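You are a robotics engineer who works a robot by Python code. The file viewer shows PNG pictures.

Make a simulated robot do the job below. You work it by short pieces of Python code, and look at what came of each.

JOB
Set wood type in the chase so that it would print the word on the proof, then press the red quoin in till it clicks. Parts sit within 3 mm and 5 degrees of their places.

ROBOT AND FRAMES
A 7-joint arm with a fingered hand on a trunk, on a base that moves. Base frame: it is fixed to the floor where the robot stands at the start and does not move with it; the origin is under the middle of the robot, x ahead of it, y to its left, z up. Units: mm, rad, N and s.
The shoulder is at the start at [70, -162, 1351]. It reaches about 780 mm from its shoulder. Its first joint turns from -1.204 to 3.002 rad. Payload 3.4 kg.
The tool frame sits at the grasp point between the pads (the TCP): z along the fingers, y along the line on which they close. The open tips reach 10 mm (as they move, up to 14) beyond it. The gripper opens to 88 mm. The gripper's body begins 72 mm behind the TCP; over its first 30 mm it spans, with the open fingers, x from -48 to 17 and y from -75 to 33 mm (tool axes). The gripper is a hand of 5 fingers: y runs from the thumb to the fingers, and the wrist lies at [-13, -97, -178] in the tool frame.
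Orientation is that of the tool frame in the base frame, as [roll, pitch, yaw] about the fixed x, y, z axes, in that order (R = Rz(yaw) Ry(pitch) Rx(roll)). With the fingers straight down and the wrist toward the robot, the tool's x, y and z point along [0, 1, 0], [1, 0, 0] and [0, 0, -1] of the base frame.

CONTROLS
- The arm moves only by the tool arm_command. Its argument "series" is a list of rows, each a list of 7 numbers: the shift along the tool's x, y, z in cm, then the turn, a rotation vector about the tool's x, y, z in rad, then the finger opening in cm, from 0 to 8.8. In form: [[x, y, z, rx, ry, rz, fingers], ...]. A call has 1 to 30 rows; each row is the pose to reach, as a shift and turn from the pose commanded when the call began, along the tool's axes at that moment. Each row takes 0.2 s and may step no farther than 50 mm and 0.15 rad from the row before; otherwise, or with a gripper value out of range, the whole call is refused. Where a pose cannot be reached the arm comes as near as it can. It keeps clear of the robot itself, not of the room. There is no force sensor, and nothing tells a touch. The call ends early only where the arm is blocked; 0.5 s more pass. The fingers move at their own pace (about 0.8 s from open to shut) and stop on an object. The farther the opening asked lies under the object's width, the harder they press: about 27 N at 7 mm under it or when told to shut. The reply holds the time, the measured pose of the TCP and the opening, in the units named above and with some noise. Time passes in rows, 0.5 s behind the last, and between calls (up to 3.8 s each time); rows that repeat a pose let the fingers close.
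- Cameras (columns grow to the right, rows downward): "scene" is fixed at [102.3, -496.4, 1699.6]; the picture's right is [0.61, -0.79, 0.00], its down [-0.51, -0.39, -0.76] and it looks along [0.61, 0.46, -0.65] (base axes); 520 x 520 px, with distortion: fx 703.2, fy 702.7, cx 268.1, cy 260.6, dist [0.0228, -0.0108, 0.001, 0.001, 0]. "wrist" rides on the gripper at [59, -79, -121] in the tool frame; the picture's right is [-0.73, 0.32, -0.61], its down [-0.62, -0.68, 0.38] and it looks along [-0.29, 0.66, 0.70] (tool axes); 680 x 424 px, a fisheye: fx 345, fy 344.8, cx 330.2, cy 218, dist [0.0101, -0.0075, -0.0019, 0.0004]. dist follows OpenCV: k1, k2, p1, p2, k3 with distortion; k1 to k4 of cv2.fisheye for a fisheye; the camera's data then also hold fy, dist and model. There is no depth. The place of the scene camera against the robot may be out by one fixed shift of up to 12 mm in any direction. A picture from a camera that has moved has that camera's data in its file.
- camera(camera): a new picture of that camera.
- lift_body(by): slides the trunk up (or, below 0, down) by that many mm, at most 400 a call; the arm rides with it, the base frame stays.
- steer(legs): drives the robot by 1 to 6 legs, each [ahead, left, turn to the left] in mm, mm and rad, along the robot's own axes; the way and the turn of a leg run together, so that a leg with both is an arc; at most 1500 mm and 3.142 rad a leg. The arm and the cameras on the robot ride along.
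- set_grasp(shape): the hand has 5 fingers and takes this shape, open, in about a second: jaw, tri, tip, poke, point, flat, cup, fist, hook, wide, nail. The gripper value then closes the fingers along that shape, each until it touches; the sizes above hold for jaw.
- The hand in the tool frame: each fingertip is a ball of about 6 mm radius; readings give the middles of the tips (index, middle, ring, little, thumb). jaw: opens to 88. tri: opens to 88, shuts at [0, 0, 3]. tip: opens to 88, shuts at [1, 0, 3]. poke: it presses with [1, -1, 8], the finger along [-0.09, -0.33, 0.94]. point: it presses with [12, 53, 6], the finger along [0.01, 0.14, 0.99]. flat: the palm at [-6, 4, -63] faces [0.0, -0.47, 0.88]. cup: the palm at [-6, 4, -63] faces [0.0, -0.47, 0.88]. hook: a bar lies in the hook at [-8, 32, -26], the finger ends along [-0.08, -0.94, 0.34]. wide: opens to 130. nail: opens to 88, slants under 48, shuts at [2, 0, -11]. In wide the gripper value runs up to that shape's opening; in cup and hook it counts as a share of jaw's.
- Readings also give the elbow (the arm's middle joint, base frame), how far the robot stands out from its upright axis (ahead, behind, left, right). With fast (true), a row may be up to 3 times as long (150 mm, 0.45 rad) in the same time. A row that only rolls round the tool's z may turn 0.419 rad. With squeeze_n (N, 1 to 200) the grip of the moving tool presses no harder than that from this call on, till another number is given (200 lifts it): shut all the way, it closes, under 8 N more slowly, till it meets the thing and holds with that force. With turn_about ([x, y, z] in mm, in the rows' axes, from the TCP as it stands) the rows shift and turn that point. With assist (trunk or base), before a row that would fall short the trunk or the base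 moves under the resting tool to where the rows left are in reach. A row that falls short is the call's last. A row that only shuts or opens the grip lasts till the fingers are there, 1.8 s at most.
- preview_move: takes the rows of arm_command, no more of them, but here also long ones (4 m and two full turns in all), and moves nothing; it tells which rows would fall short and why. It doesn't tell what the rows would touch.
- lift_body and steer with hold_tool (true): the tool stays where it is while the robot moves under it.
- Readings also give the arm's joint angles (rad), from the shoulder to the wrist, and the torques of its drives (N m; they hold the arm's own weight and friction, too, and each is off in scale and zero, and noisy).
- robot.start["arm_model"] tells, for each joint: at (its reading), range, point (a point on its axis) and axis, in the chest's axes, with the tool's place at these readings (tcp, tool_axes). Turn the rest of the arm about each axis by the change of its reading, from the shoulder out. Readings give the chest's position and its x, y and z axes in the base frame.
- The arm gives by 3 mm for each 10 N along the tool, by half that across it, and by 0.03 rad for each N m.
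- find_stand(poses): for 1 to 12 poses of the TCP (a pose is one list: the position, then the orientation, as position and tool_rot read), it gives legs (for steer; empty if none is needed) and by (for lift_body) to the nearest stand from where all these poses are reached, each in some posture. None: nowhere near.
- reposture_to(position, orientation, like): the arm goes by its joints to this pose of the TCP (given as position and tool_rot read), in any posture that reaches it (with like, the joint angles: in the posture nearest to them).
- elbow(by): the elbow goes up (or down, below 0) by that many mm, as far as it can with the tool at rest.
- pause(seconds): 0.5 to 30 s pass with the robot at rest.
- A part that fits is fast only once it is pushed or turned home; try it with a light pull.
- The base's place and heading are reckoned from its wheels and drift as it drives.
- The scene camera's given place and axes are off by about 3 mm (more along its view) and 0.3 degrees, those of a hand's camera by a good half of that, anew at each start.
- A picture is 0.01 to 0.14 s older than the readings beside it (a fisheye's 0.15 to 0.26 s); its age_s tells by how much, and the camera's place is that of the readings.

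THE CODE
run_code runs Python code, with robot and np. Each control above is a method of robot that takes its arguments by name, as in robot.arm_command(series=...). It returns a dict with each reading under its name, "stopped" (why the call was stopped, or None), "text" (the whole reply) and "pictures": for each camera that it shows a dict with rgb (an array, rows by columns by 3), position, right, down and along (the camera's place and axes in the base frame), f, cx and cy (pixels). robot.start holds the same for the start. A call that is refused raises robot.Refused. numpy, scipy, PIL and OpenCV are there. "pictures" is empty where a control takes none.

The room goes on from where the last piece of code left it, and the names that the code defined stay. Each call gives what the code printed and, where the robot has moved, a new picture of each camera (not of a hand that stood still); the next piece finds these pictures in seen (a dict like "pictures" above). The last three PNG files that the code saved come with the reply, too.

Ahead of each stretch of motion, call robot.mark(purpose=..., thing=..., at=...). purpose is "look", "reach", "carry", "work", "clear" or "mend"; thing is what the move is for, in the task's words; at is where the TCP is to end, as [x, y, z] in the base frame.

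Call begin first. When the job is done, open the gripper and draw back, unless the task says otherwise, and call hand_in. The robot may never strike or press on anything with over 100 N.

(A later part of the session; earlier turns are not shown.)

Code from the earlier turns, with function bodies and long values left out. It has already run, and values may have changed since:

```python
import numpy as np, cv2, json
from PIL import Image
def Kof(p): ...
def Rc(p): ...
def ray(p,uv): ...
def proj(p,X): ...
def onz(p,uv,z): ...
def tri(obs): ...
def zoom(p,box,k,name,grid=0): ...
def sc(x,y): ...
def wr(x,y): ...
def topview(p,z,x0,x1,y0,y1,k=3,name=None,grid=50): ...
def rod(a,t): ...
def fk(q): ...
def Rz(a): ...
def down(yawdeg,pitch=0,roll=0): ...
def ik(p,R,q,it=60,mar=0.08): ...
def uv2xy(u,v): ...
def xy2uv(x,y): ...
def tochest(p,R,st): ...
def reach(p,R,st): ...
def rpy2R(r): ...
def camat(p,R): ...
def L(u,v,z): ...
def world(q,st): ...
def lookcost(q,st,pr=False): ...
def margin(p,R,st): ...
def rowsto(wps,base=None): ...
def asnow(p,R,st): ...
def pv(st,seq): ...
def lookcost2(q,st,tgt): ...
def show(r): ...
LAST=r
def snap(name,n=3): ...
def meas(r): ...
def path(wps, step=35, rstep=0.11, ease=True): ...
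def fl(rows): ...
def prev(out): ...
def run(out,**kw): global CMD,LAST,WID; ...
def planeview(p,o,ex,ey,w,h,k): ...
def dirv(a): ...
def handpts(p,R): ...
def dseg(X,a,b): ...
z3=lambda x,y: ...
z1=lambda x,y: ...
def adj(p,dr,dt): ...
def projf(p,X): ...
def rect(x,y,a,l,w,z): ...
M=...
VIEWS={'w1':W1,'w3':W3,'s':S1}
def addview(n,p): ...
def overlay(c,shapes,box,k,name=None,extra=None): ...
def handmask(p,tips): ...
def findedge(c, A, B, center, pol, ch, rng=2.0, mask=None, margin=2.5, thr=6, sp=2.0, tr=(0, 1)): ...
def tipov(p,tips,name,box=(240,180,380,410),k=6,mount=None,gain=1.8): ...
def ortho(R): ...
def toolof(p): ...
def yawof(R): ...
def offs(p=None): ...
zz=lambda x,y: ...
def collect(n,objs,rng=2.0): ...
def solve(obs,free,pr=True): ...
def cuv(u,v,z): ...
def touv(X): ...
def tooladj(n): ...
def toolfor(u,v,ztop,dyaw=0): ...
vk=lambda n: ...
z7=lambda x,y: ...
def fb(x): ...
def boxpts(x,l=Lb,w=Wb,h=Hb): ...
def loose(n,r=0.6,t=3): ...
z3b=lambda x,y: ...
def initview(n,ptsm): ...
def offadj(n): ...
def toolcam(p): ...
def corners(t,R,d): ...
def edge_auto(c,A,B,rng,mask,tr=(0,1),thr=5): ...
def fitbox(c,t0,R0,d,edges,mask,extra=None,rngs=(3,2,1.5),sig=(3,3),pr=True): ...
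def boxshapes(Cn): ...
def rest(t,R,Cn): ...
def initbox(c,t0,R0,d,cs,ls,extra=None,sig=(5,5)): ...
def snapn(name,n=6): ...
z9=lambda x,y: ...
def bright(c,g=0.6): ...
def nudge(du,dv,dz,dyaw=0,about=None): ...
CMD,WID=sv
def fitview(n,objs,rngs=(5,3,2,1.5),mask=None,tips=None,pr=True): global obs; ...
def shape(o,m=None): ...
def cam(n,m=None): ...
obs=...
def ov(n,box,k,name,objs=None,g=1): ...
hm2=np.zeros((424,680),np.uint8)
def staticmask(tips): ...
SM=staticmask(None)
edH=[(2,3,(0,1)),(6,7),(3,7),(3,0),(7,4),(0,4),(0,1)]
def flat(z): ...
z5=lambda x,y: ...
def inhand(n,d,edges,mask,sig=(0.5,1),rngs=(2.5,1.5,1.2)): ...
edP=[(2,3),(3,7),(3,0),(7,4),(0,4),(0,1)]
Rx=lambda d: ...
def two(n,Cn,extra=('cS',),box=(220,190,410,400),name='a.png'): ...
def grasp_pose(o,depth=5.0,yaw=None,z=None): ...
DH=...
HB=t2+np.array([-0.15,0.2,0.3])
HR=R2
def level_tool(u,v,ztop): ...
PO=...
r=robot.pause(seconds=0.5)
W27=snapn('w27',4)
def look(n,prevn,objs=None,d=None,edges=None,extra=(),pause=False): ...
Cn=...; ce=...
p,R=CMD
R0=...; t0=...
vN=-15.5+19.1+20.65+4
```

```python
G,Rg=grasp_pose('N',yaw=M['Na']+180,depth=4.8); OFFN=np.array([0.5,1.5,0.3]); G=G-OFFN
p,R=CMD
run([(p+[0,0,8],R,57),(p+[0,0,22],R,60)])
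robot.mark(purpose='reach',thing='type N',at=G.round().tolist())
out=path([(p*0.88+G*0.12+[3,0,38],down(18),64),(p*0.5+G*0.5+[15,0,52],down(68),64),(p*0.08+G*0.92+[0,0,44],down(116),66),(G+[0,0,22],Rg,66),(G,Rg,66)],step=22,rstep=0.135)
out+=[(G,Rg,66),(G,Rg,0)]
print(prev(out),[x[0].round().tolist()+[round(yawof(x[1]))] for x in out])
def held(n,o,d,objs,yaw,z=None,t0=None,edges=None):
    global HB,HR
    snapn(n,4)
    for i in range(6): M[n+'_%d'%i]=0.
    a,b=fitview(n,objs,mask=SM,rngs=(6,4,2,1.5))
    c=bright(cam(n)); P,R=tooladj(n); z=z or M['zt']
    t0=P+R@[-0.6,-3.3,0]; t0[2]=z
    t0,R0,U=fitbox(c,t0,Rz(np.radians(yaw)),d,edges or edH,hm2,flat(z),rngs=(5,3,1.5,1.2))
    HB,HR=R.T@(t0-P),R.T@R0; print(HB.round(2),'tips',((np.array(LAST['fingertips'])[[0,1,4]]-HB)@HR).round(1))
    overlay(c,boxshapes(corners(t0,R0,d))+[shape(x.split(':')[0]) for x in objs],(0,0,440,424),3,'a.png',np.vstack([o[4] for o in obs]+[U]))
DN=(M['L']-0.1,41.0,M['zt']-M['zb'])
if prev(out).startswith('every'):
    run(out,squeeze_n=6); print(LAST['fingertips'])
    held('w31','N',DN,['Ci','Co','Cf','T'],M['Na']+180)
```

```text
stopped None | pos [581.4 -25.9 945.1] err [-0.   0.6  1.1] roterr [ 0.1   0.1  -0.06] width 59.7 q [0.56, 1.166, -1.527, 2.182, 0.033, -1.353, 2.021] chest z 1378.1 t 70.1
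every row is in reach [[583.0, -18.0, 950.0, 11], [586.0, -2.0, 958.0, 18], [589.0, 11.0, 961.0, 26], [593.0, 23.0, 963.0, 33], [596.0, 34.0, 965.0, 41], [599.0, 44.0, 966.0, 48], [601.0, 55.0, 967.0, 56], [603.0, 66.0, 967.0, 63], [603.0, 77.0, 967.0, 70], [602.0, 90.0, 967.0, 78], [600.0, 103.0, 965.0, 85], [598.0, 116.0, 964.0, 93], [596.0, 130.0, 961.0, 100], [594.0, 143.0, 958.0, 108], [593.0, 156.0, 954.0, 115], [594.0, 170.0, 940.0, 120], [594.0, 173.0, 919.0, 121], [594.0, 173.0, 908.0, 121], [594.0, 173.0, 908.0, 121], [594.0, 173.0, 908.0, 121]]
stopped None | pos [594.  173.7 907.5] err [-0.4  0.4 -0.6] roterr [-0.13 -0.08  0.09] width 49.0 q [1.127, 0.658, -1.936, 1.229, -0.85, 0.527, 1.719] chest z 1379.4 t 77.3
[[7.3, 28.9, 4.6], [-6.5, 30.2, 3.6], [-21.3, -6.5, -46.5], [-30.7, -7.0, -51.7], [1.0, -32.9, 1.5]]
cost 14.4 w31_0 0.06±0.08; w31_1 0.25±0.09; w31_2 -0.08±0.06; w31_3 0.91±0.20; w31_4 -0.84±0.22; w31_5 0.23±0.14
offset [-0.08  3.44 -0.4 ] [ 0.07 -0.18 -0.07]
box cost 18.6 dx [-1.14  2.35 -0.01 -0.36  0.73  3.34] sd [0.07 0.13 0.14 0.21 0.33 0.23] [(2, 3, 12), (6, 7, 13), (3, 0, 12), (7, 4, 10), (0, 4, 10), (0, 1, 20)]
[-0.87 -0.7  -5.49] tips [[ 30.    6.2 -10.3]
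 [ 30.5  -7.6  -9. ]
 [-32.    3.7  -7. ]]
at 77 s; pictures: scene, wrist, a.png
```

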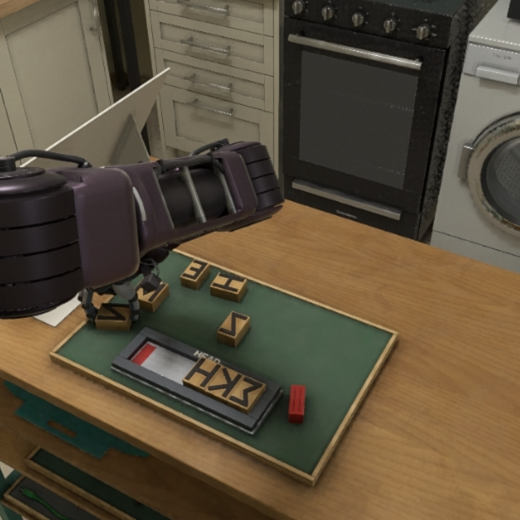

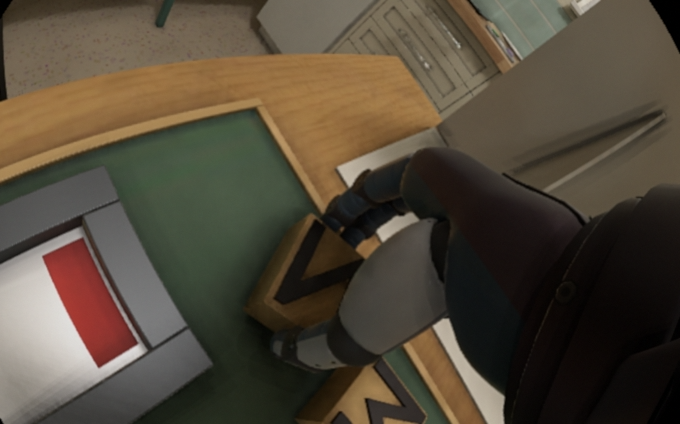

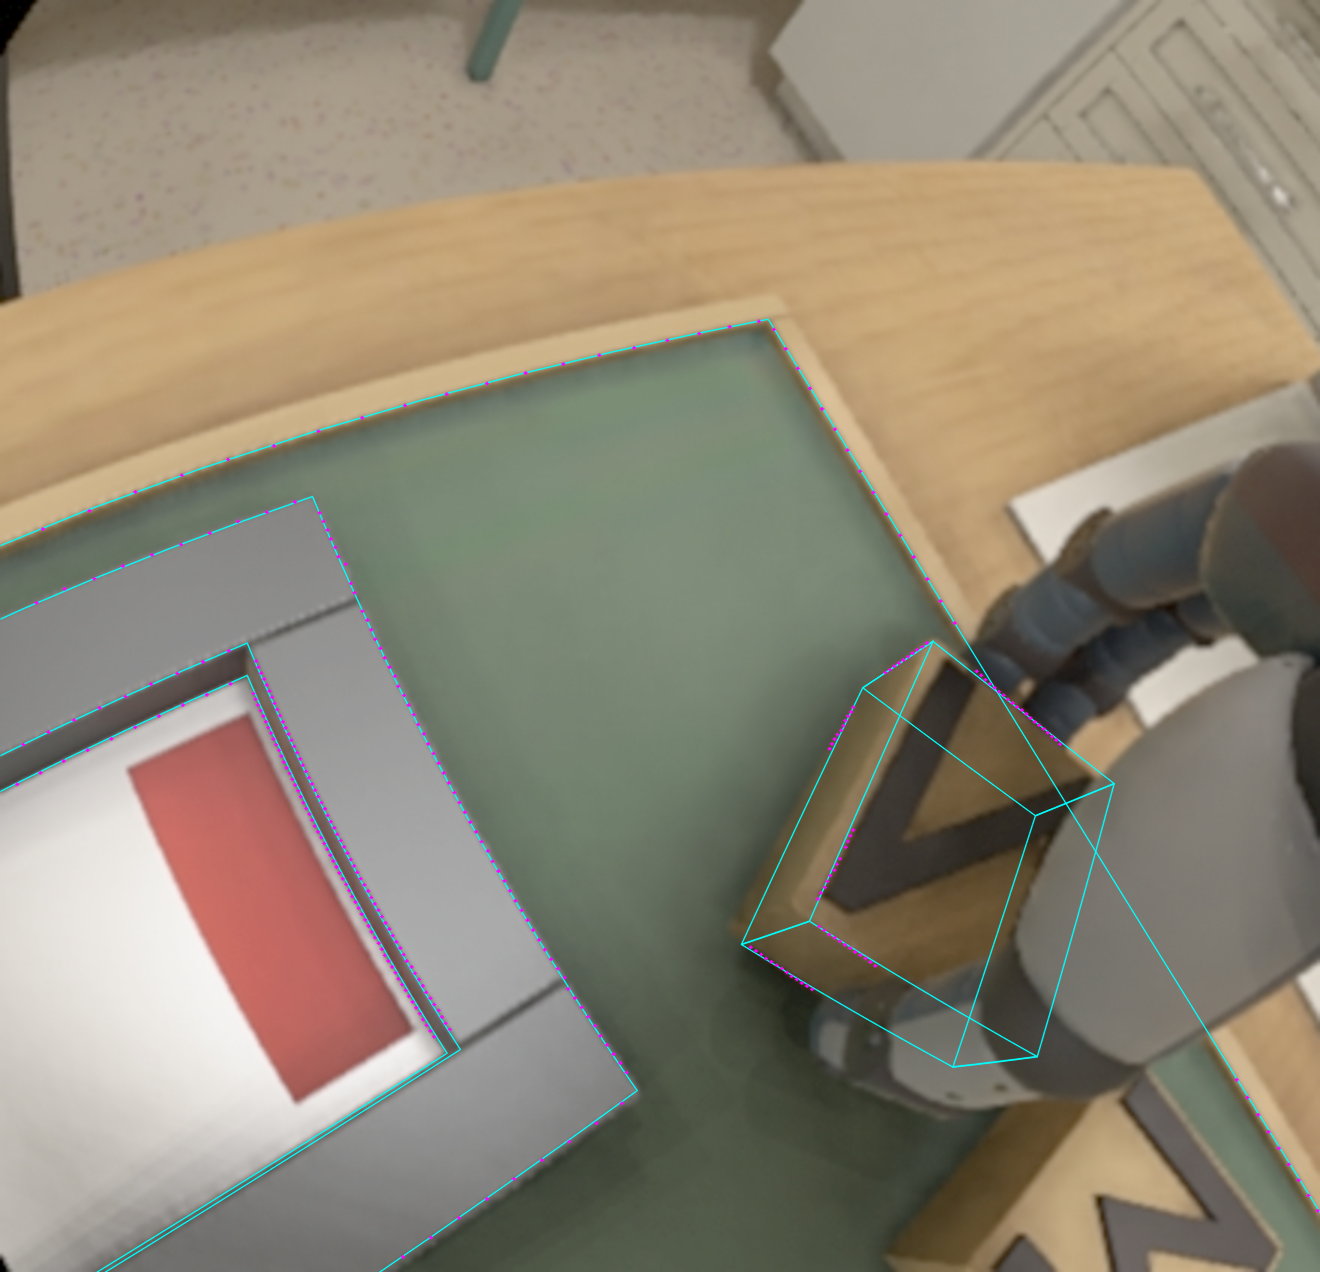

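```python
z3=lambda x,y:np.array([x/3-.5,y/3-.5])
def refit_held(n,d,cs,ls,z=None,edges=None):
    global HB,HR
    c=bright(cam(n)); P,R=tooladj(n); z=z or M['zt']
    t0,R0=initbox(c,P+R@HB,R@HR,d,cs,ls,flat(z))
    t0,R0,U=fitbox(c,t0,R0,d,edges or edH,hm2,flat(z),rngs=(1.5,1.2))
    HB,HR=R.T@(t0-P),R.T@R0; print(HB.round(2),'tips',((np.array(LAST['fingertips'])[[0,1,4]]-HB)@HR).round(1))
    overlay(c,boxshapes(corners(t0,R0,d)),(230,190,390,370),5,'a.png',U)
refit_held('w31',DN,[(0,z3(932,641)),(3,z3(795,908)),(7,z3(728,928)),(4,z3(862,688))],[(0,1,z3(1095,768))])
OFFP=np.array([-1.4,0.5,0.1])
vN=M['cH3v']+DH[1]/2+DN[1]/2+4
Ph,Rh=level_tool(0,vN,M['zc']+2.5+DN[2]); print(Ph.round(1),yawof(Rh))
p0=CMD[0].copy(); R0_=CMD[1]
sv=list(CMD); lift=[(p0+[0,0,d],R0_,0) for d in (2,7,14)]; CMD=[lift[-1][0],R0_]
cands={}
for nm,(dx,dy,zm,ym) in {'a':(10,0,955,65),'b':(25,10,965,65),'c':(0,-15,950,65),'d':(40,20,965,60)}.items():
    CMD=[lift[-1][0],R0_]
    o=lift+path([(np.r_[p0[:2]+[0,-4],940],down(yawof(R0_)-7),0),(np.r_[(p0*.5+Ph*.5)[:2]+[dx,dy],zm],down(ym),0),(np.r_[Ph[:2]+[2,7],943],down(12),0),(Ph+[0,0,7],Rh,0),(Ph,Rh,0)],step=15,rstep=0.125,ease=False)+[(Ph,Rh,0)]*2
    CMD=sv; cands[nm]=o; print(nm,len(o),prev(o)[:120])
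```

```text
init [-1.1  -0.98 -0.01  0.46 -0.79 -2.72] [ 0.  -1.  -0.3 -0.6  0.6  1.4  0.6 -0.8 -1.3 -0.1  0.1 -0.  -0.1]
box cost 9.2 dx [ 0.12 -0.41  0.12  0.64 -0.02 -0.96] sd [0.06 0.11 0.14 0.2  0.24 0.19] [(2, 3, 18), (6, 7, 16), (3, 0, 45), (7, 4, 39), (0, 4, 10), (0, 1, 27)]
[ 0.69 -1.38 -5.6 ] tips [[ 30.1   6.8 -10.5]
 [ 31.5  -7.   -9.6]
 [-31.6   0.2  -6.8]]
[574.3  16.3 928.4] 7.023004031107641
a 22 every row is in reach
b 22 every row is in reach
c 22 every row is in reach
d 23 every row is in reach
at 77 s; pictures: scene, wrist, a.png
```

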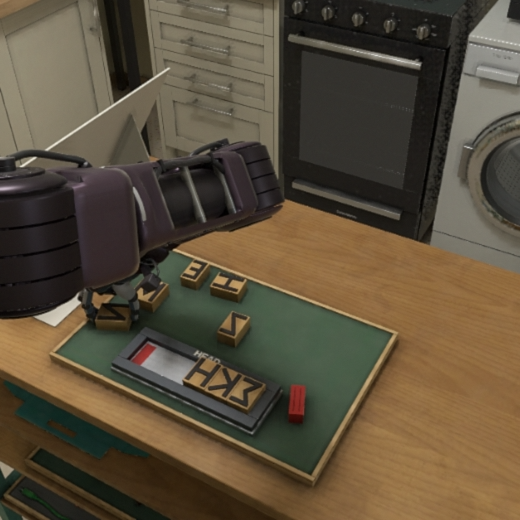

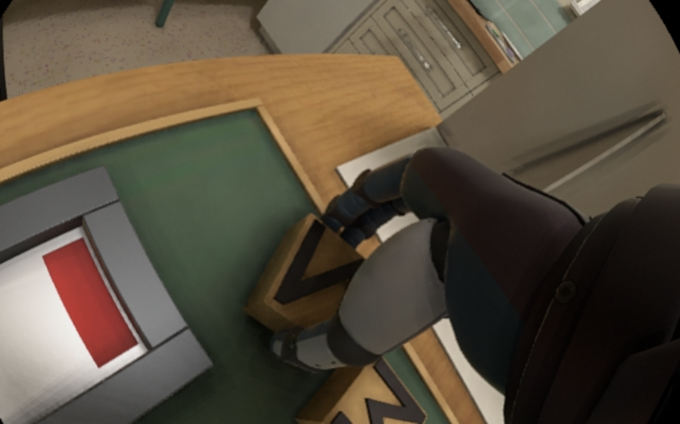

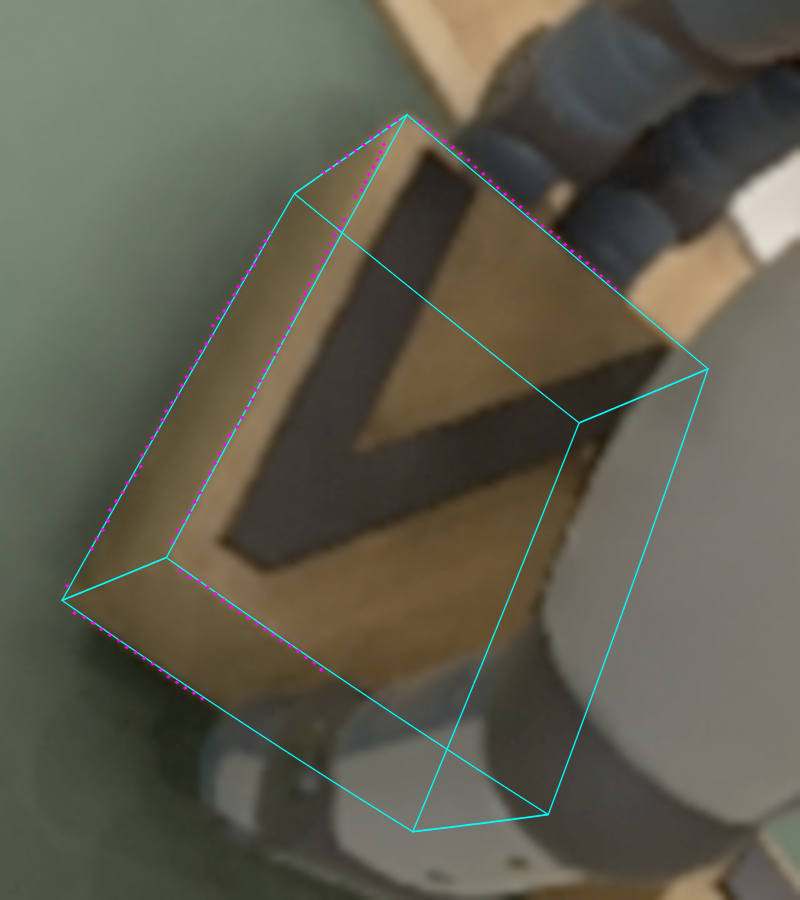

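```python
r=robot.pause(seconds=0.8); print(r['width'],r['fingertips']); LAST=r
snapn('w32',4)
for i in range(6): M['w32_%d'%i]=M['w31_%d'%i]
fitview('w32',['Ci','Co','Cf','T'],mask=SM,pr=False)
c=bright(cam('w32')); P,R=tooladj('w32')
t0,R0,U=fitbox(c,P+R@HB,R@HR,DN,edH,hm2,flat(M['zt']),rngs=(2,1.2)); HB,HR=R.T@(t0-P),R.T@R0; print(HB.round(2),'tips',((np.array(LAST['fingertips'])[[0,1,4]]-HB)@HR).round(1))
a_=overlay(bright(toolcam(VIEWS['w31'])),[],(230,190,380,380),5,None); b_=overlay(c,boxshapes(corners(t0,R0,DN)),(230,190,380,380),5,None,U)
Image.fromarray(np.hstack([a_,b_])).save('a.png')
```

```text
46.1 [[7.4, 27.7, 3.3], [-7.6, 28.3, 2.9], [-21.1, -6.3, -50.7], [-30.6, -7.5, -56.3], [0.2, -30.9, 2.5]]
offset [-0.09  3.34 -0.3 ] [ 0.05 -0.21 -0.09]
box cost 14.5 dx [-0.11  0.24 -0.09  0.39  0.25  0.5 ] sd [0.06 0.11 0.14 0.21 0.24 0.19] [(2, 3, 17), (6, 7, 16), (3, 0, 46), (7, 4, 46), (0, 4, 11), (0, 1, 21)]
[ 0.65 -1.12 -5.51] tips [[ 28.7   6.7  -9.3]
 [ 29.2  -8.3  -9. ]
 [-29.9  -0.3  -7.5]]
at 78 s; pictures: scene, wrist, a.png
```

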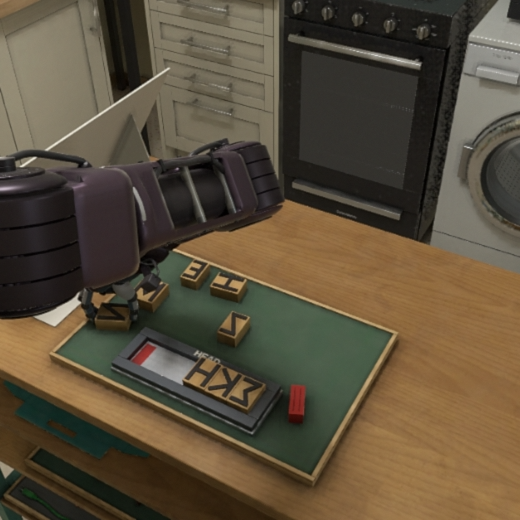

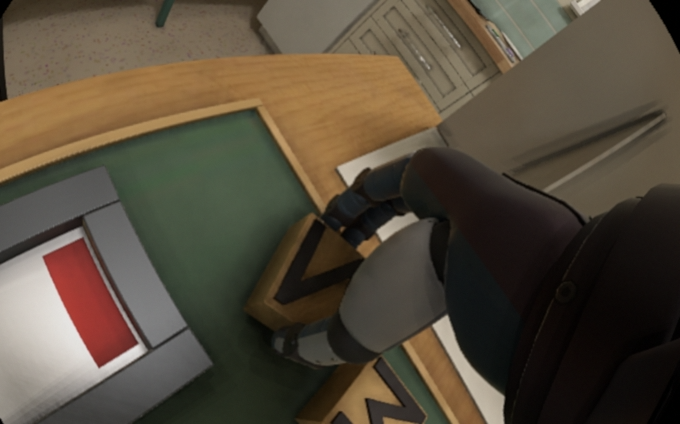

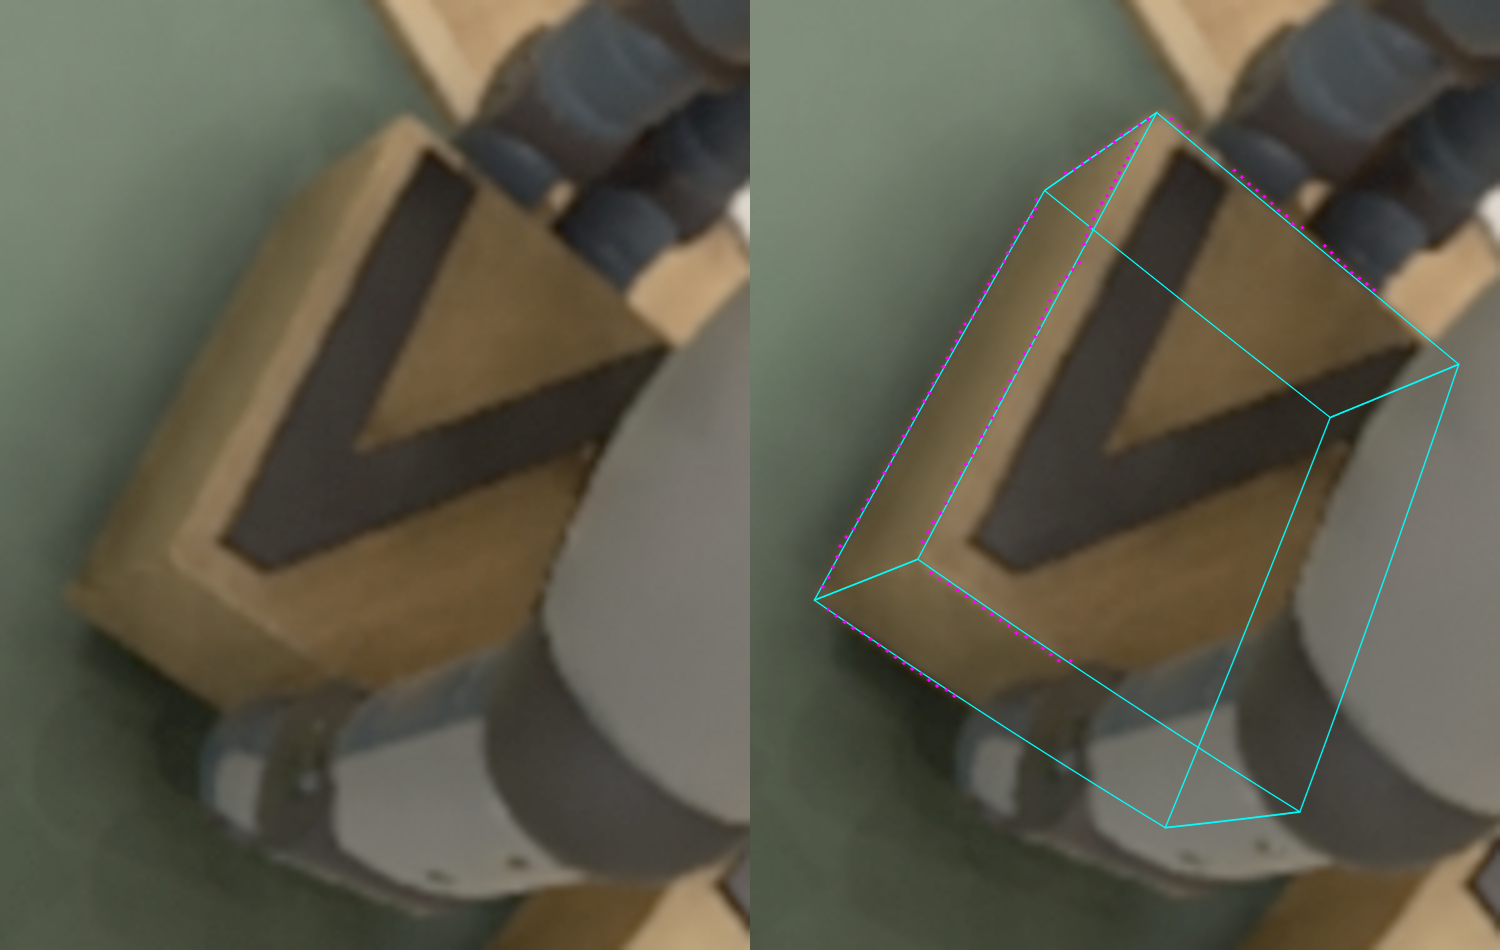

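```python
def carry(Ph,Rh,mid,ym,z1=940,z2=943):
    global CMD
    p0=CMD[0].copy(); R0_=CMD[1]; sv=list(CMD); lift=[(p0+[0,0,d],R0_,0) for d in (2,7,14)]; CMD=[lift[-1][0],R0_]
    y0=yawof(R0_); y1=yawof(Rh); dd=(Ph-p0)[:2]; dd/=np.linalg.norm(dd)
    o=lift+path([(np.r_[p0[:2]+dd*4,z1],down(y0+(y1-y0)*0.06),0),(np.r_[(p0*.5+Ph*.5)[:2]+mid[:2],mid[2]],down(ym),0),(np.r_[Ph[:2]-dd*7,z2],down(y1+(y0-y1)*0.05),0),(Ph+[0,0,7],Rh,0),(Ph+[0,0,2],Rh,0)],step=16,rstep=0.125,ease=False)+[(Ph,Rh,0)]*2
    CMD=sv; return o
Ph,Rh=level_tool(0,vN,M['zc']+2.5+DN[2])
out=carry(Ph,Rh,np.array([10,0,955]),65); print(len(out),prev(out),[x[0].round().tolist()+[round(corners(x[0]+x[1]@HB,x[1]@HR,DN)[:,2].min())] for x in out])
if prev(out).startswith('every'):
    robot.mark(purpose='carry',thing='type N',at=(Ph-[0,0,7]).round().tolist())
    run(out); print(LAST['fingertips'],LAST['joint torques'])
    PO=['Z','Zb','H2','H2b','M','Mb','Ci:023','Co:23','Cf:03','T']
    a,ce,yw,Cn=look('w33','w27',d=DN,edges=edH,extra=('cH3',)); print(offs(VIEWS['w33']))
```

```text
22 every row is in reach [[594.0, 173.0, 910.0, 894], [594.0, 173.0, 915.0, 899], [594.0, 173.0, 922.0, 906], [594.0, 170.0, 939.0, 923], [594.0, 165.0, 943.0, 928], [594.0, 156.0, 947.0, 931], [594.0, 146.0, 950.0, 934], [594.0, 134.0, 952.0, 936], [594.0, 121.0, 954.0, 938], [594.0, 109.0, 955.0, 939], [594.0, 98.0, 955.0, 939], [594.0, 88.0, 955.0, 939], [592.0, 78.0, 954.0, 939], [589.0, 68.0, 954.0, 938], [586.0, 59.0, 952.0, 936], [583.0, 49.0, 951.0, 935], [579.0, 40.0, 948.0, 932], [577.0, 31.0, 946.0, 930], [575.0, 22.0, 942.0, 926], [574.0, 16.0, 931.0, 915], [574.0, 16.0, 929.0, 913], [574.0, 16.0, 929.0, 913]]
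stopped None | pos [574.2  17.2 928.3] err [ 0.1  0.9 -0.2] roterr [-0.23  0.01  0.07] width 46.2 q [1.0, 0.953, -2.046, 2.091, 0.134, -1.41, 2.278] chest z 1379.8 t 82.9
[[7.4, 27.7, 3.3], [-7.6, 28.3, 2.9], [-21.0, -5.0, -54.0], [-30.8, -5.9, -58.6], [0.2, -30.9, 2.5]] [8.94, 3.64, 3.7, 2.04, -0.3, -0.54, -0.07]
offset [-1.06  1.43  0.37] [-0.07  0.42  0.25]
box cost 9.0 dx [ 0.35  0.08 -0.48 -0.06  1.27  0.5 ] sd [0.1  0.16 0.27 0.23 0.26 0.14] [(2, 3, 18), (6, 7, 17), (3, 7, 11), (3, 0, 50), (7, 4, 39), (0, 4, 12), (0, 1, 29)]
bottom corners (u,v,z) [[26.3, 50.1, 914.8], [26.1, 9.1, 914.1], [-24.7, 9.4, 913.4], [-24.4, 50.4, 914.1]]
bottom centre [8.3000e-01 2.9740e+01 9.1409e+02] yaw -0.37
without slip [7.2000e-01 2.8930e+01 9.1361e+02]
(array([ 0.43585255,  0.51604508, -0.34997537]), array([-0.31335218, -0.00504971,  0.10039098]))
at 83 s; pictures: scene, wrist, a.png
```

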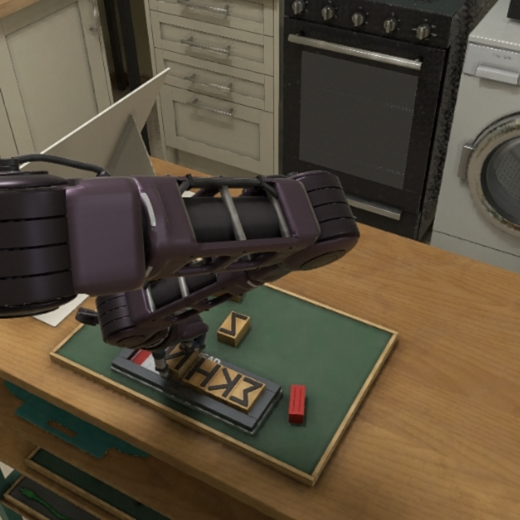

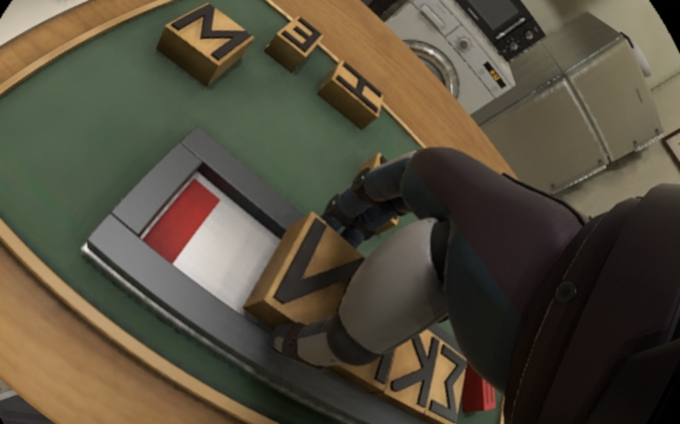

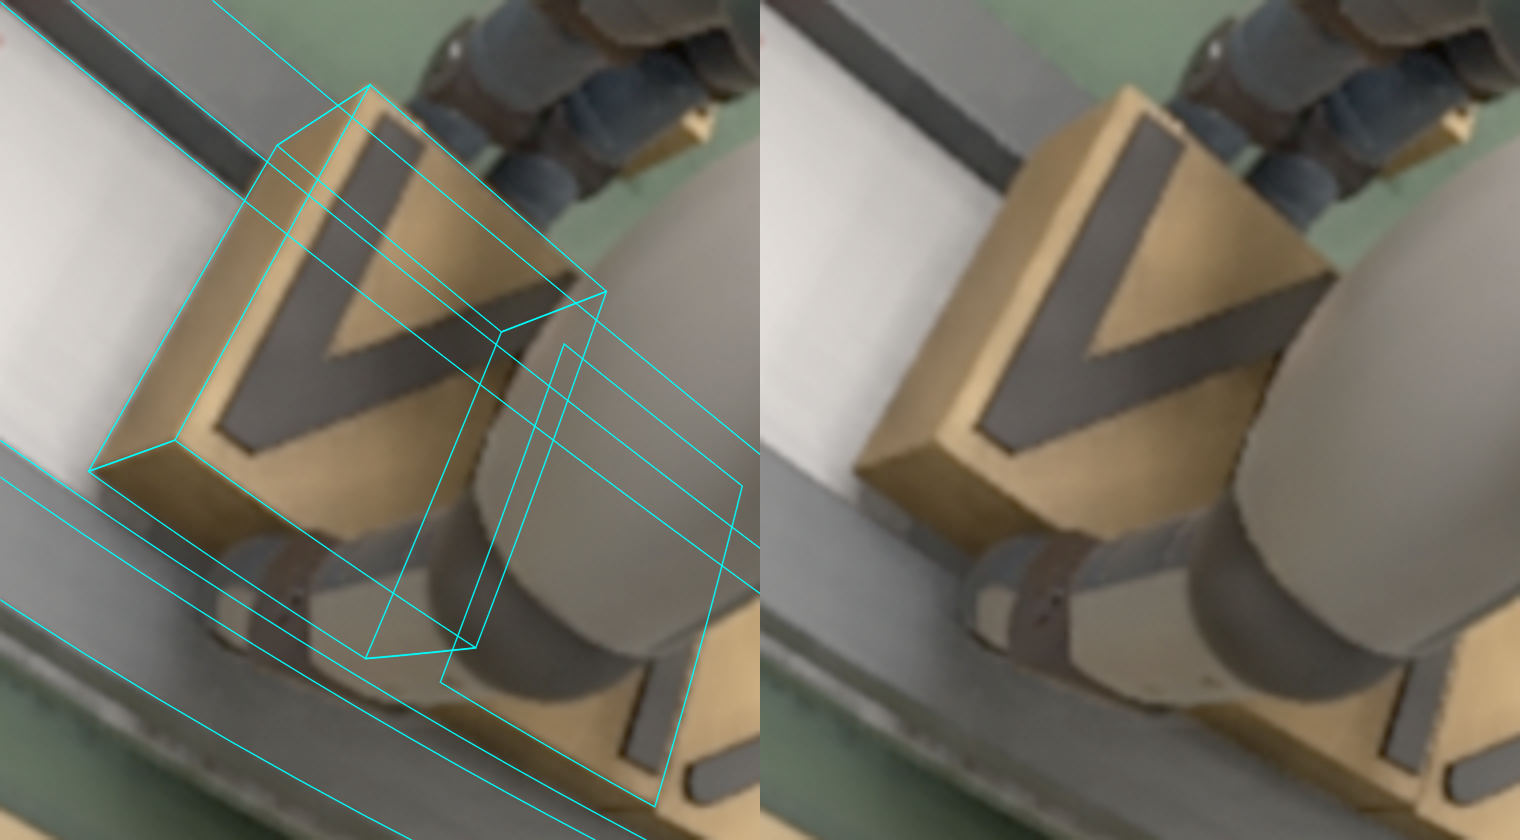

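```python
o=[(*nudge(-0.7,-0.8,-1.8,0.3),0),(*nudge(-0.7,-1.2,-4.2,0.3),0),(*nudge(-0.7,-1.2,-4.8,0.3),0)]; print(prev(o))
run(o); print(LAST['joint torques'],offs())
a,ce,yw,Cn=look('w34','w33',d=DN,extra=('cH3',))
if ce[2]<910.3 and np.ptp(Cn[4:,2])<1.8:
    dv=-(ce[1]-(M['cH3v']+DH[1]/2+DN[1]/2))-0.7
    o=[(*nudge(0,dv*0.5,-1.2),0),(*nudge(0,dv,-2.0),0),(*nudge(0,dv,-2.0),0)]; print(dv,prev(o))
    run(o); print(LAST['joint torques'],offs())
    a,ce,yw,Cn=look('w35','w34',d=DN,extra=('cH3',))
```

```text
every row is in reach
stopped None | pos [574.4  15.5 923.9] err [0.9 0.5 0.2] roterr [-0.23  0.01 -0.11] width 46.2 q [0.99, 0.949, -2.047, 2.077, 0.124, -1.401, 2.281] chest z 1379.8 t 83.7
[8.27, 3.59, 3.43, 1.81, -0.5, -0.57, 0.05] (array([-0.69585128,  1.80205902,  1.49919549]), array([-0.42377628,  0.0926754 , -0.1689734 ]))
offset [-0.46  1.05  1.83] [-0.45  0.18 -0.09]
box cost 7.3 dx [ 0.24  0.29 -0.16 -0.42  1.12  0.48] sd [0.13 0.24 0.37 0.32 0.27 0.16] [(2, 3, 18), (3, 7, 11), (3, 0, 50), (7, 4, 41), (0, 4, 10), (0, 1, 29)]
bottom corners (u,v,z) [[26.6, 48.1, 911.1], [26.3, 7.1, 910.8], [-24.4, 7.5, 909.7], [-24.1, 48.5, 910.0]]
bottom centre [  1.08  27.81 910.43] yaw -0.38
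without slip [6.3000e-01 2.7170e+01 9.1027e+02]
at 84 s; pictures: scene, wrist, a.png
```

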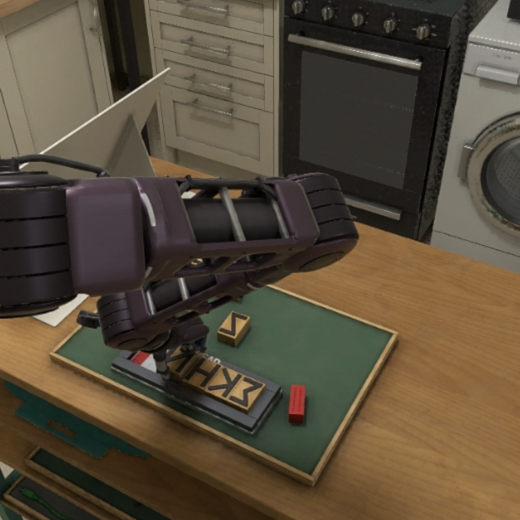

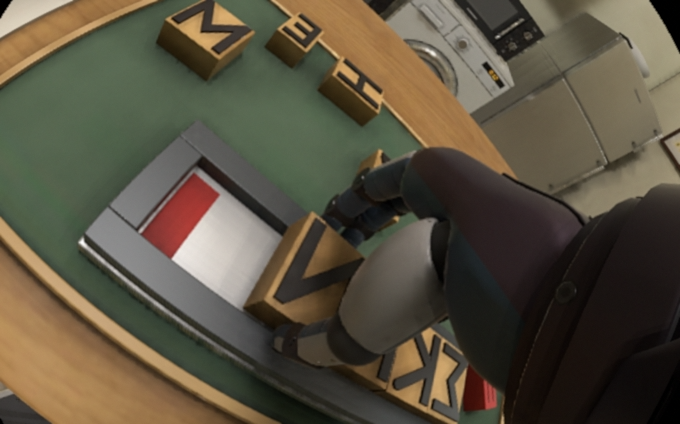

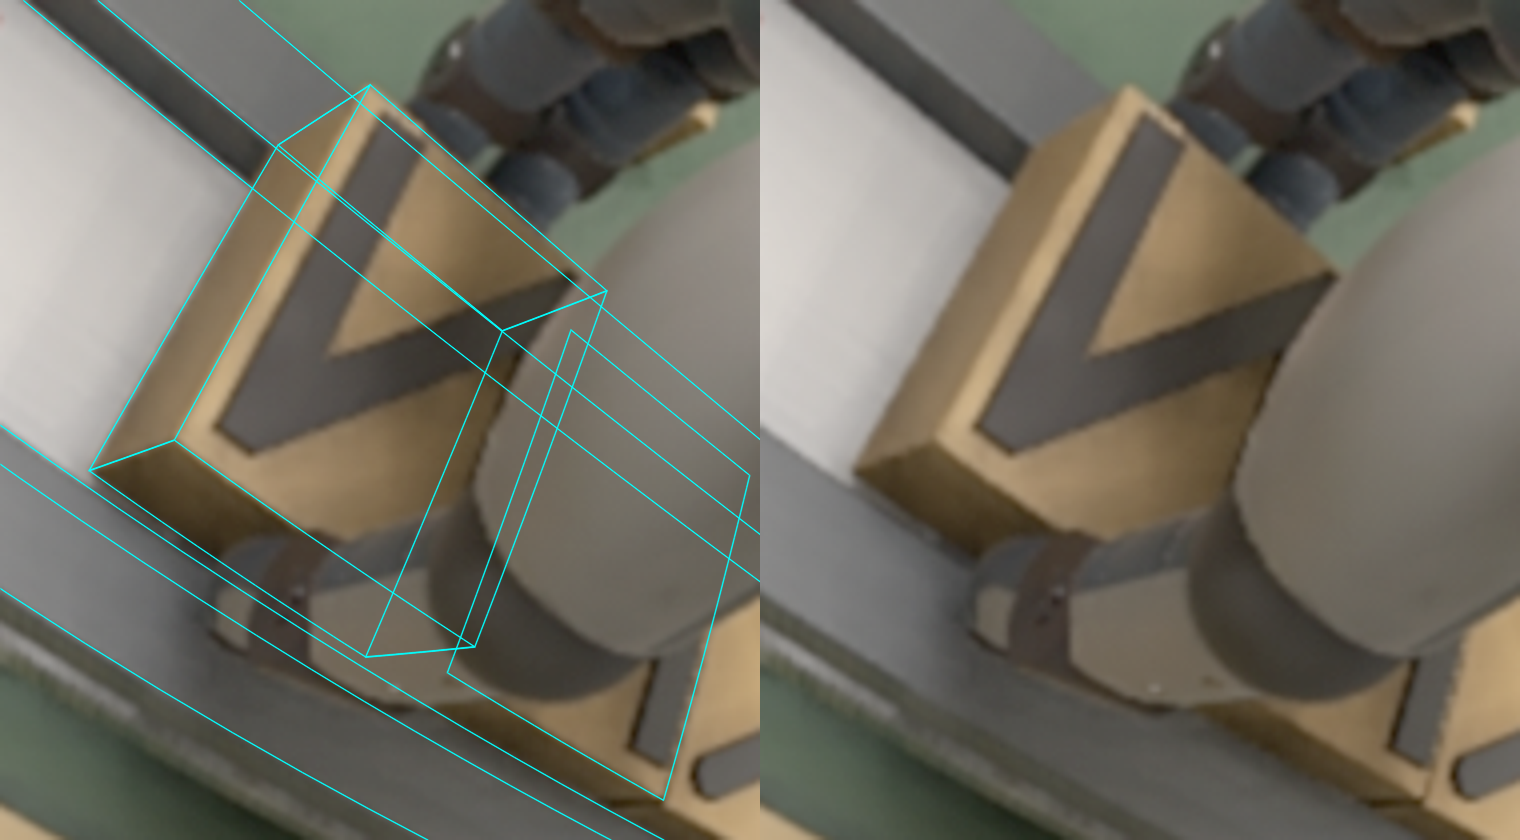

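```python
robot.mark(purpose='mend',thing='type N',at=CMD[0].round().tolist())
o=[(*nudge(-1.4,-0.5,1.0),0),(*nudge(-1.4,-1.0,0),0),(*nudge(-1.4,-1.0,0),0)]
run(o); print(LAST['joint torques'],offs())
a,ce,yw,Cn=look('w35','w34',d=DN,extra=('cH3',))
```

```text
stopped None | pos [572.9  15.4 923.4] err [ 0.7  1.6 -0.3] roterr [-0.23  0.01 -0.11] width 46.1 q [0.986, 0.948, -2.047, 2.08, 0.12, -1.407, 2.283] chest z 1379.8 t 84.7
[7.42, 3.49, 2.95, 2.31, -0.06, -0.19, -0.02] (array([1.08358537, 2.04795631, 0.28709268]), array([-0.25317752,  0.00107094, -0.15341704]))
offset [-0.7   1.92  0.65] [-0.45  0.17 -0.06]
box cost 10.2 dx [ 0.22  0.54 -0.43 -0.25  1.53  0.14] sd [0.13 0.24 0.37 0.32 0.27 0.16] [(2, 3, 19), (3, 7, 11), (3, 0, 47), (7, 4, 43), (0, 4, 13), (0, 1, 29)]
bottom corners (u,v,z) [[25.1, 48.3, 910.3], [25.1, 7.3, 909.7], [-25.6, 7.4, 908.7], [-25.6, 48.4, 909.3]]
bottom centre [-2.7000e-01  2.7850e+01  9.0951e+02] yaw -0.02
without slip [ -0.91  27.06 909.09]
at 85 s; pictures: scene, wrist, a.png
```

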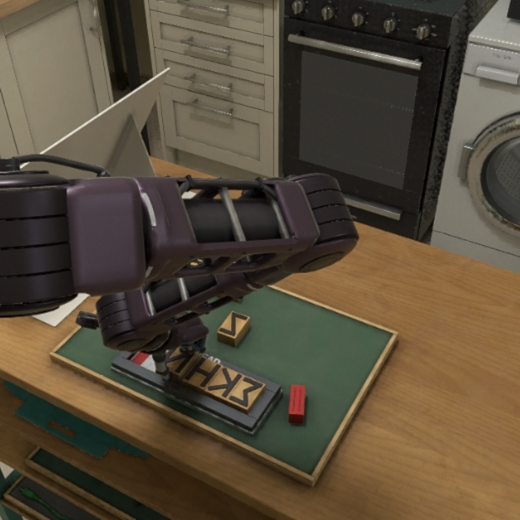

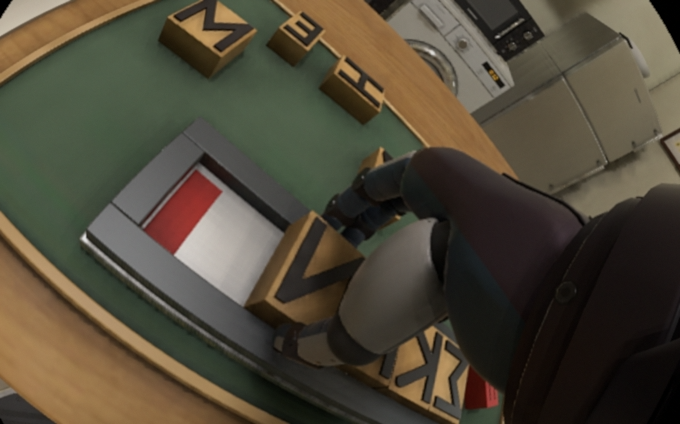

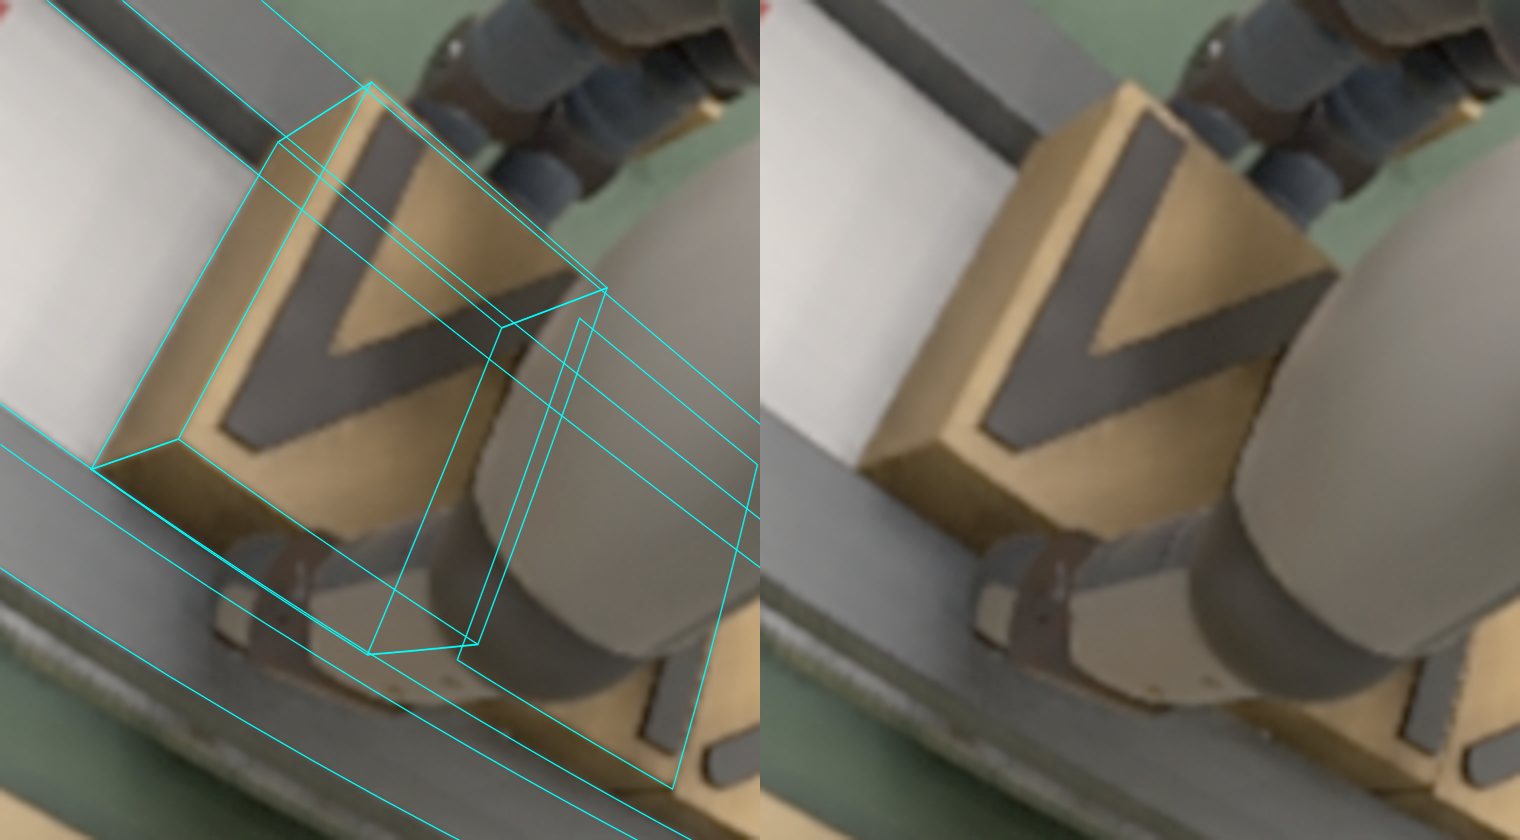

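```python
robot.mark(purpose='carry',thing='type N',at=(CMD[0]+[0,-4,-2]).round().tolist())
o=[(*nudge(0.5,-2,-1.3),0),(*nudge(0.5,-4.0,-2.1),0),(*nudge(0.5,-4.0,-2.1),0)]
run(o); print(LAST['joint torques'],offs())
a,ce,yw,Cn=look('w36','w35',d=DN,extra=('cH3',))
if ce[2]<909:
    robot.mark(purpose='clear',thing='type N',at=(CMD[0]+[0,0,25]).round().tolist())
    p,R=CMD; run([(p,R,56),(p,R,56)]); look('w37','w36')
    t0,R0,U=fitbox(bright(cam('w37')),cuv(0,24.3,M['zs']),Rz(np.radians(M['Ca'])),DN,[(2,3),(3,0),(7,4,(0.2,1)),(0,4),(0,1)],hm2,sig=(1.5,1),rngs=(3,1.5))
    print(touv(corners(t0,R0,DN)[:4]).round(1)); two('w37',corners(t0,R0,DN),('cH3','cK','cS'),box=(130,150,490,424))
```

```text
stopped None | pos [573.9  11.6 921.9] err [0.7 1.7 0.3] roterr [-0.24  0.06 -0.11] width 46.2 q [0.997, 0.953, -2.072, 2.077, 0.113, -1.393, 2.299] chest z 1378.3 t 85.7
[8.27, 6.07, 2.59, 2.07, -0.03, -0.77, -0.11] (array([ 0.43906779,  2.7026684 , -0.52696192]), array([-0.33416846,  0.05785177, -0.21019414]))
offset [-0.98  1.91 -0.19] [-0.39  0.18 -0.06]
box cost 8.1 dx [ 0.58  0.63 -0.27 -0.28  0.61  0.09] sd [0.13 0.24 0.37 0.32 0.27 0.15] [(2, 3, 19), (3, 7, 9), (3, 0, 50), (7, 4, 45), (0, 4, 13), (0, 1, 35)]
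bottom corners (u,v,z) [[25.4, 44.4, 906.9], [25.4, 3.4, 906.9], [-25.3, 3.4, 905.9], [-25.3, 44.4, 905.9]]
bottom centre [5.0000e-02 2.3900e+01 9.0641e+02] yaw 0.05
without slip [-6.8000e-01  2.3100e+01  9.0616e+02]
stopped None | pos [573.5  11.1 921.8] err [0.3 1.2 0.2] roterr [-0.23  0.01 -0.23] width 55.8 q [0.997, 0.955, -2.072, 2.079, 0.113, -1.393, 2.299] chest z 1379.9 t 87.3
offset [-0.95  0.6   0.57] [-0.44  0.21 -0.11]
box cost 6.0 dx [-0.48 -0.22  0.22 -0.19 -0.28  0.2 ] sd [0.55 0.21 0.88 0.32 0.59 0.23] [(2, 3, 20), (3, 0, 49), (7, 4, 45), (0, 4, 10), (0, 1, 29)]
[[ 24.8  44.7 921.8]
 [ 24.9   3.7 921.9]
 [-25.8   3.5 921.7]
 [-25.9  44.5 921.6]]
at 87 s; pictures: scene, wrist
```

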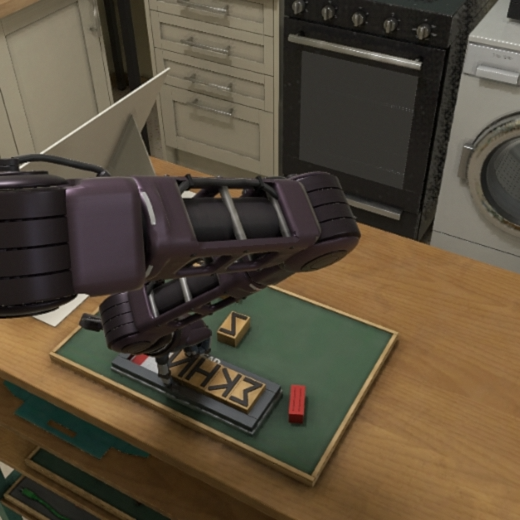

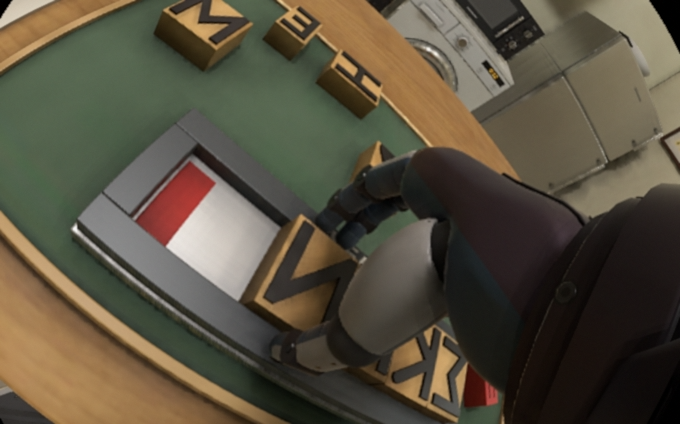

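```python
M.update(cNu=-0.5,cNv=24.1,cNa=0.1)
G,Rg=grasp_pose('H2',depth=4.8); G=G-np.array([0.3,2.5,0.0])
p,R=CMD; sv=(list(CMD),WID)
o1=[(p+[0,0,8],R,57),(p+[0,0,21],R,60)]; CMD=[o1[-1][0],R]; WID=60
o2=path([(p*0.88+G*0.12+[0,0,34],down(17),62),(p*0.5+G*0.5+[0,0,45],down(58),62),(p*0.08+G*0.92+[0,0,42],down(100),63),(G+[0,0,22],Rg,63),(G,Rg,63)],step=22,rstep=0.135)+[(G,Rg,63),(G,Rg,0)]
CMD,WID=sv
print(len(o2),prev(o1+o2))
Pp=cuv(2.5,68,928.5); Rp=down(7)
for zz_ in (943,938):
  print(prev([o1[-1],o2[4],o2[8],o2[12],(G,Rg,60),(G+[0,0,30],Rg,60),((Pp+G)/2+[0,0,30],down(55),60),(np.r_[Pp[:2]+[8,0],zz_],down(12),60),(Pp,Rp,60),(Pp-[0,4,7],Rp,60),(Pp+[0,-4,12],Rp,60)]))
```

```text
18 every row is in reach
every row is in reach
every row is in reach
at 87 s; pictures: scene, wrist
```

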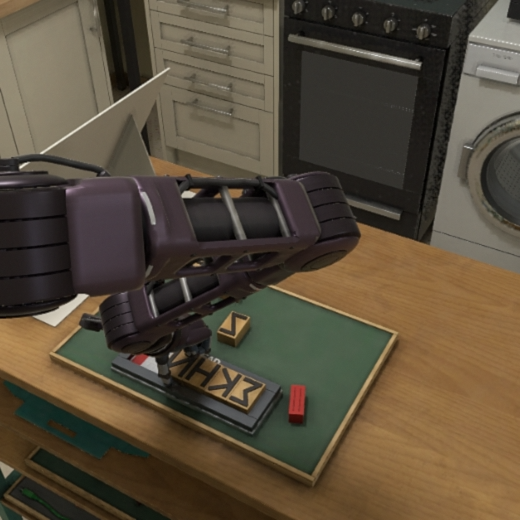

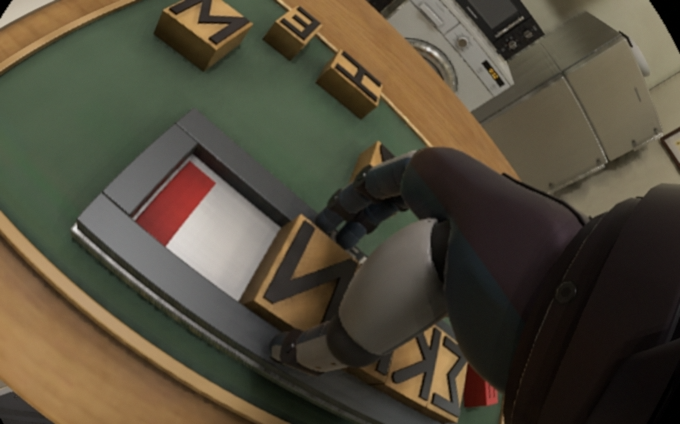

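```python
run(o1)
robot.mark(purpose='reach',thing='type H',at=G.round().tolist())
run(o2+[o2[-1]]*2,squeeze_n=6); print(LAST['fingertips'])
held('w38','H2',DH,['M','Mb','Z','Zb','Ci','Co','T','cN'],M['H2a'])
```

```text
stopped None | pos [572.6  11.4 942.3] err [-0.6  1.5 -0.3] roterr [-0.12  0.02 -0.23] width 59.4 q [1.115, 0.96, -2.171, 2.147, 0.152, -1.417, 2.334] chest z 1381.0 t 88.2
stopped None | pos [754.9  70.5 908. ] err [ 0.5  1.2 -0.4] roterr [-0.2  -0.05 -0.09] width 45.6 q [1.124, 0.62, -2.241, 0.492, 0.007, 0.909, 1.187] chest z 1379.1 t 94.7
[[6.9, 28.1, 2.7], [-7.4, 28.4, 3.4], [-21.0, -5.3, -54.2], [-30.5, -4.6, -58.9], [0.1, -31.0, 1.3]]
cost 19.5 w38_0 -0.04±0.04; w38_1 -0.01±0.05; w38_2 0.02±0.04; w38_3 0.64±0.14; w38_4 0.87±0.13; w38_5 0.55±0.09
offset [0.74 3.05 0.13] [-0.33 -0.1  -0.26]
box cost 14.0 dx [ 1.19  2.99  0.15  0.21 -0.31 -0.12] sd [0.08 0.13 0.14 0.21 0.35 0.26] [(2, 3, 13), (6, 7, 11), (3, 0, 46), (0, 4, 3), (0, 1, 20)]
[-2.48 -0.71 -4.82] tips [[ 28.8   9.4  -7.7]
 [ 29.   -4.9  -8.5]
 [-30.3   2.7  -5.8]]
at 95 s; pictures: scene, wrist, a.png
```

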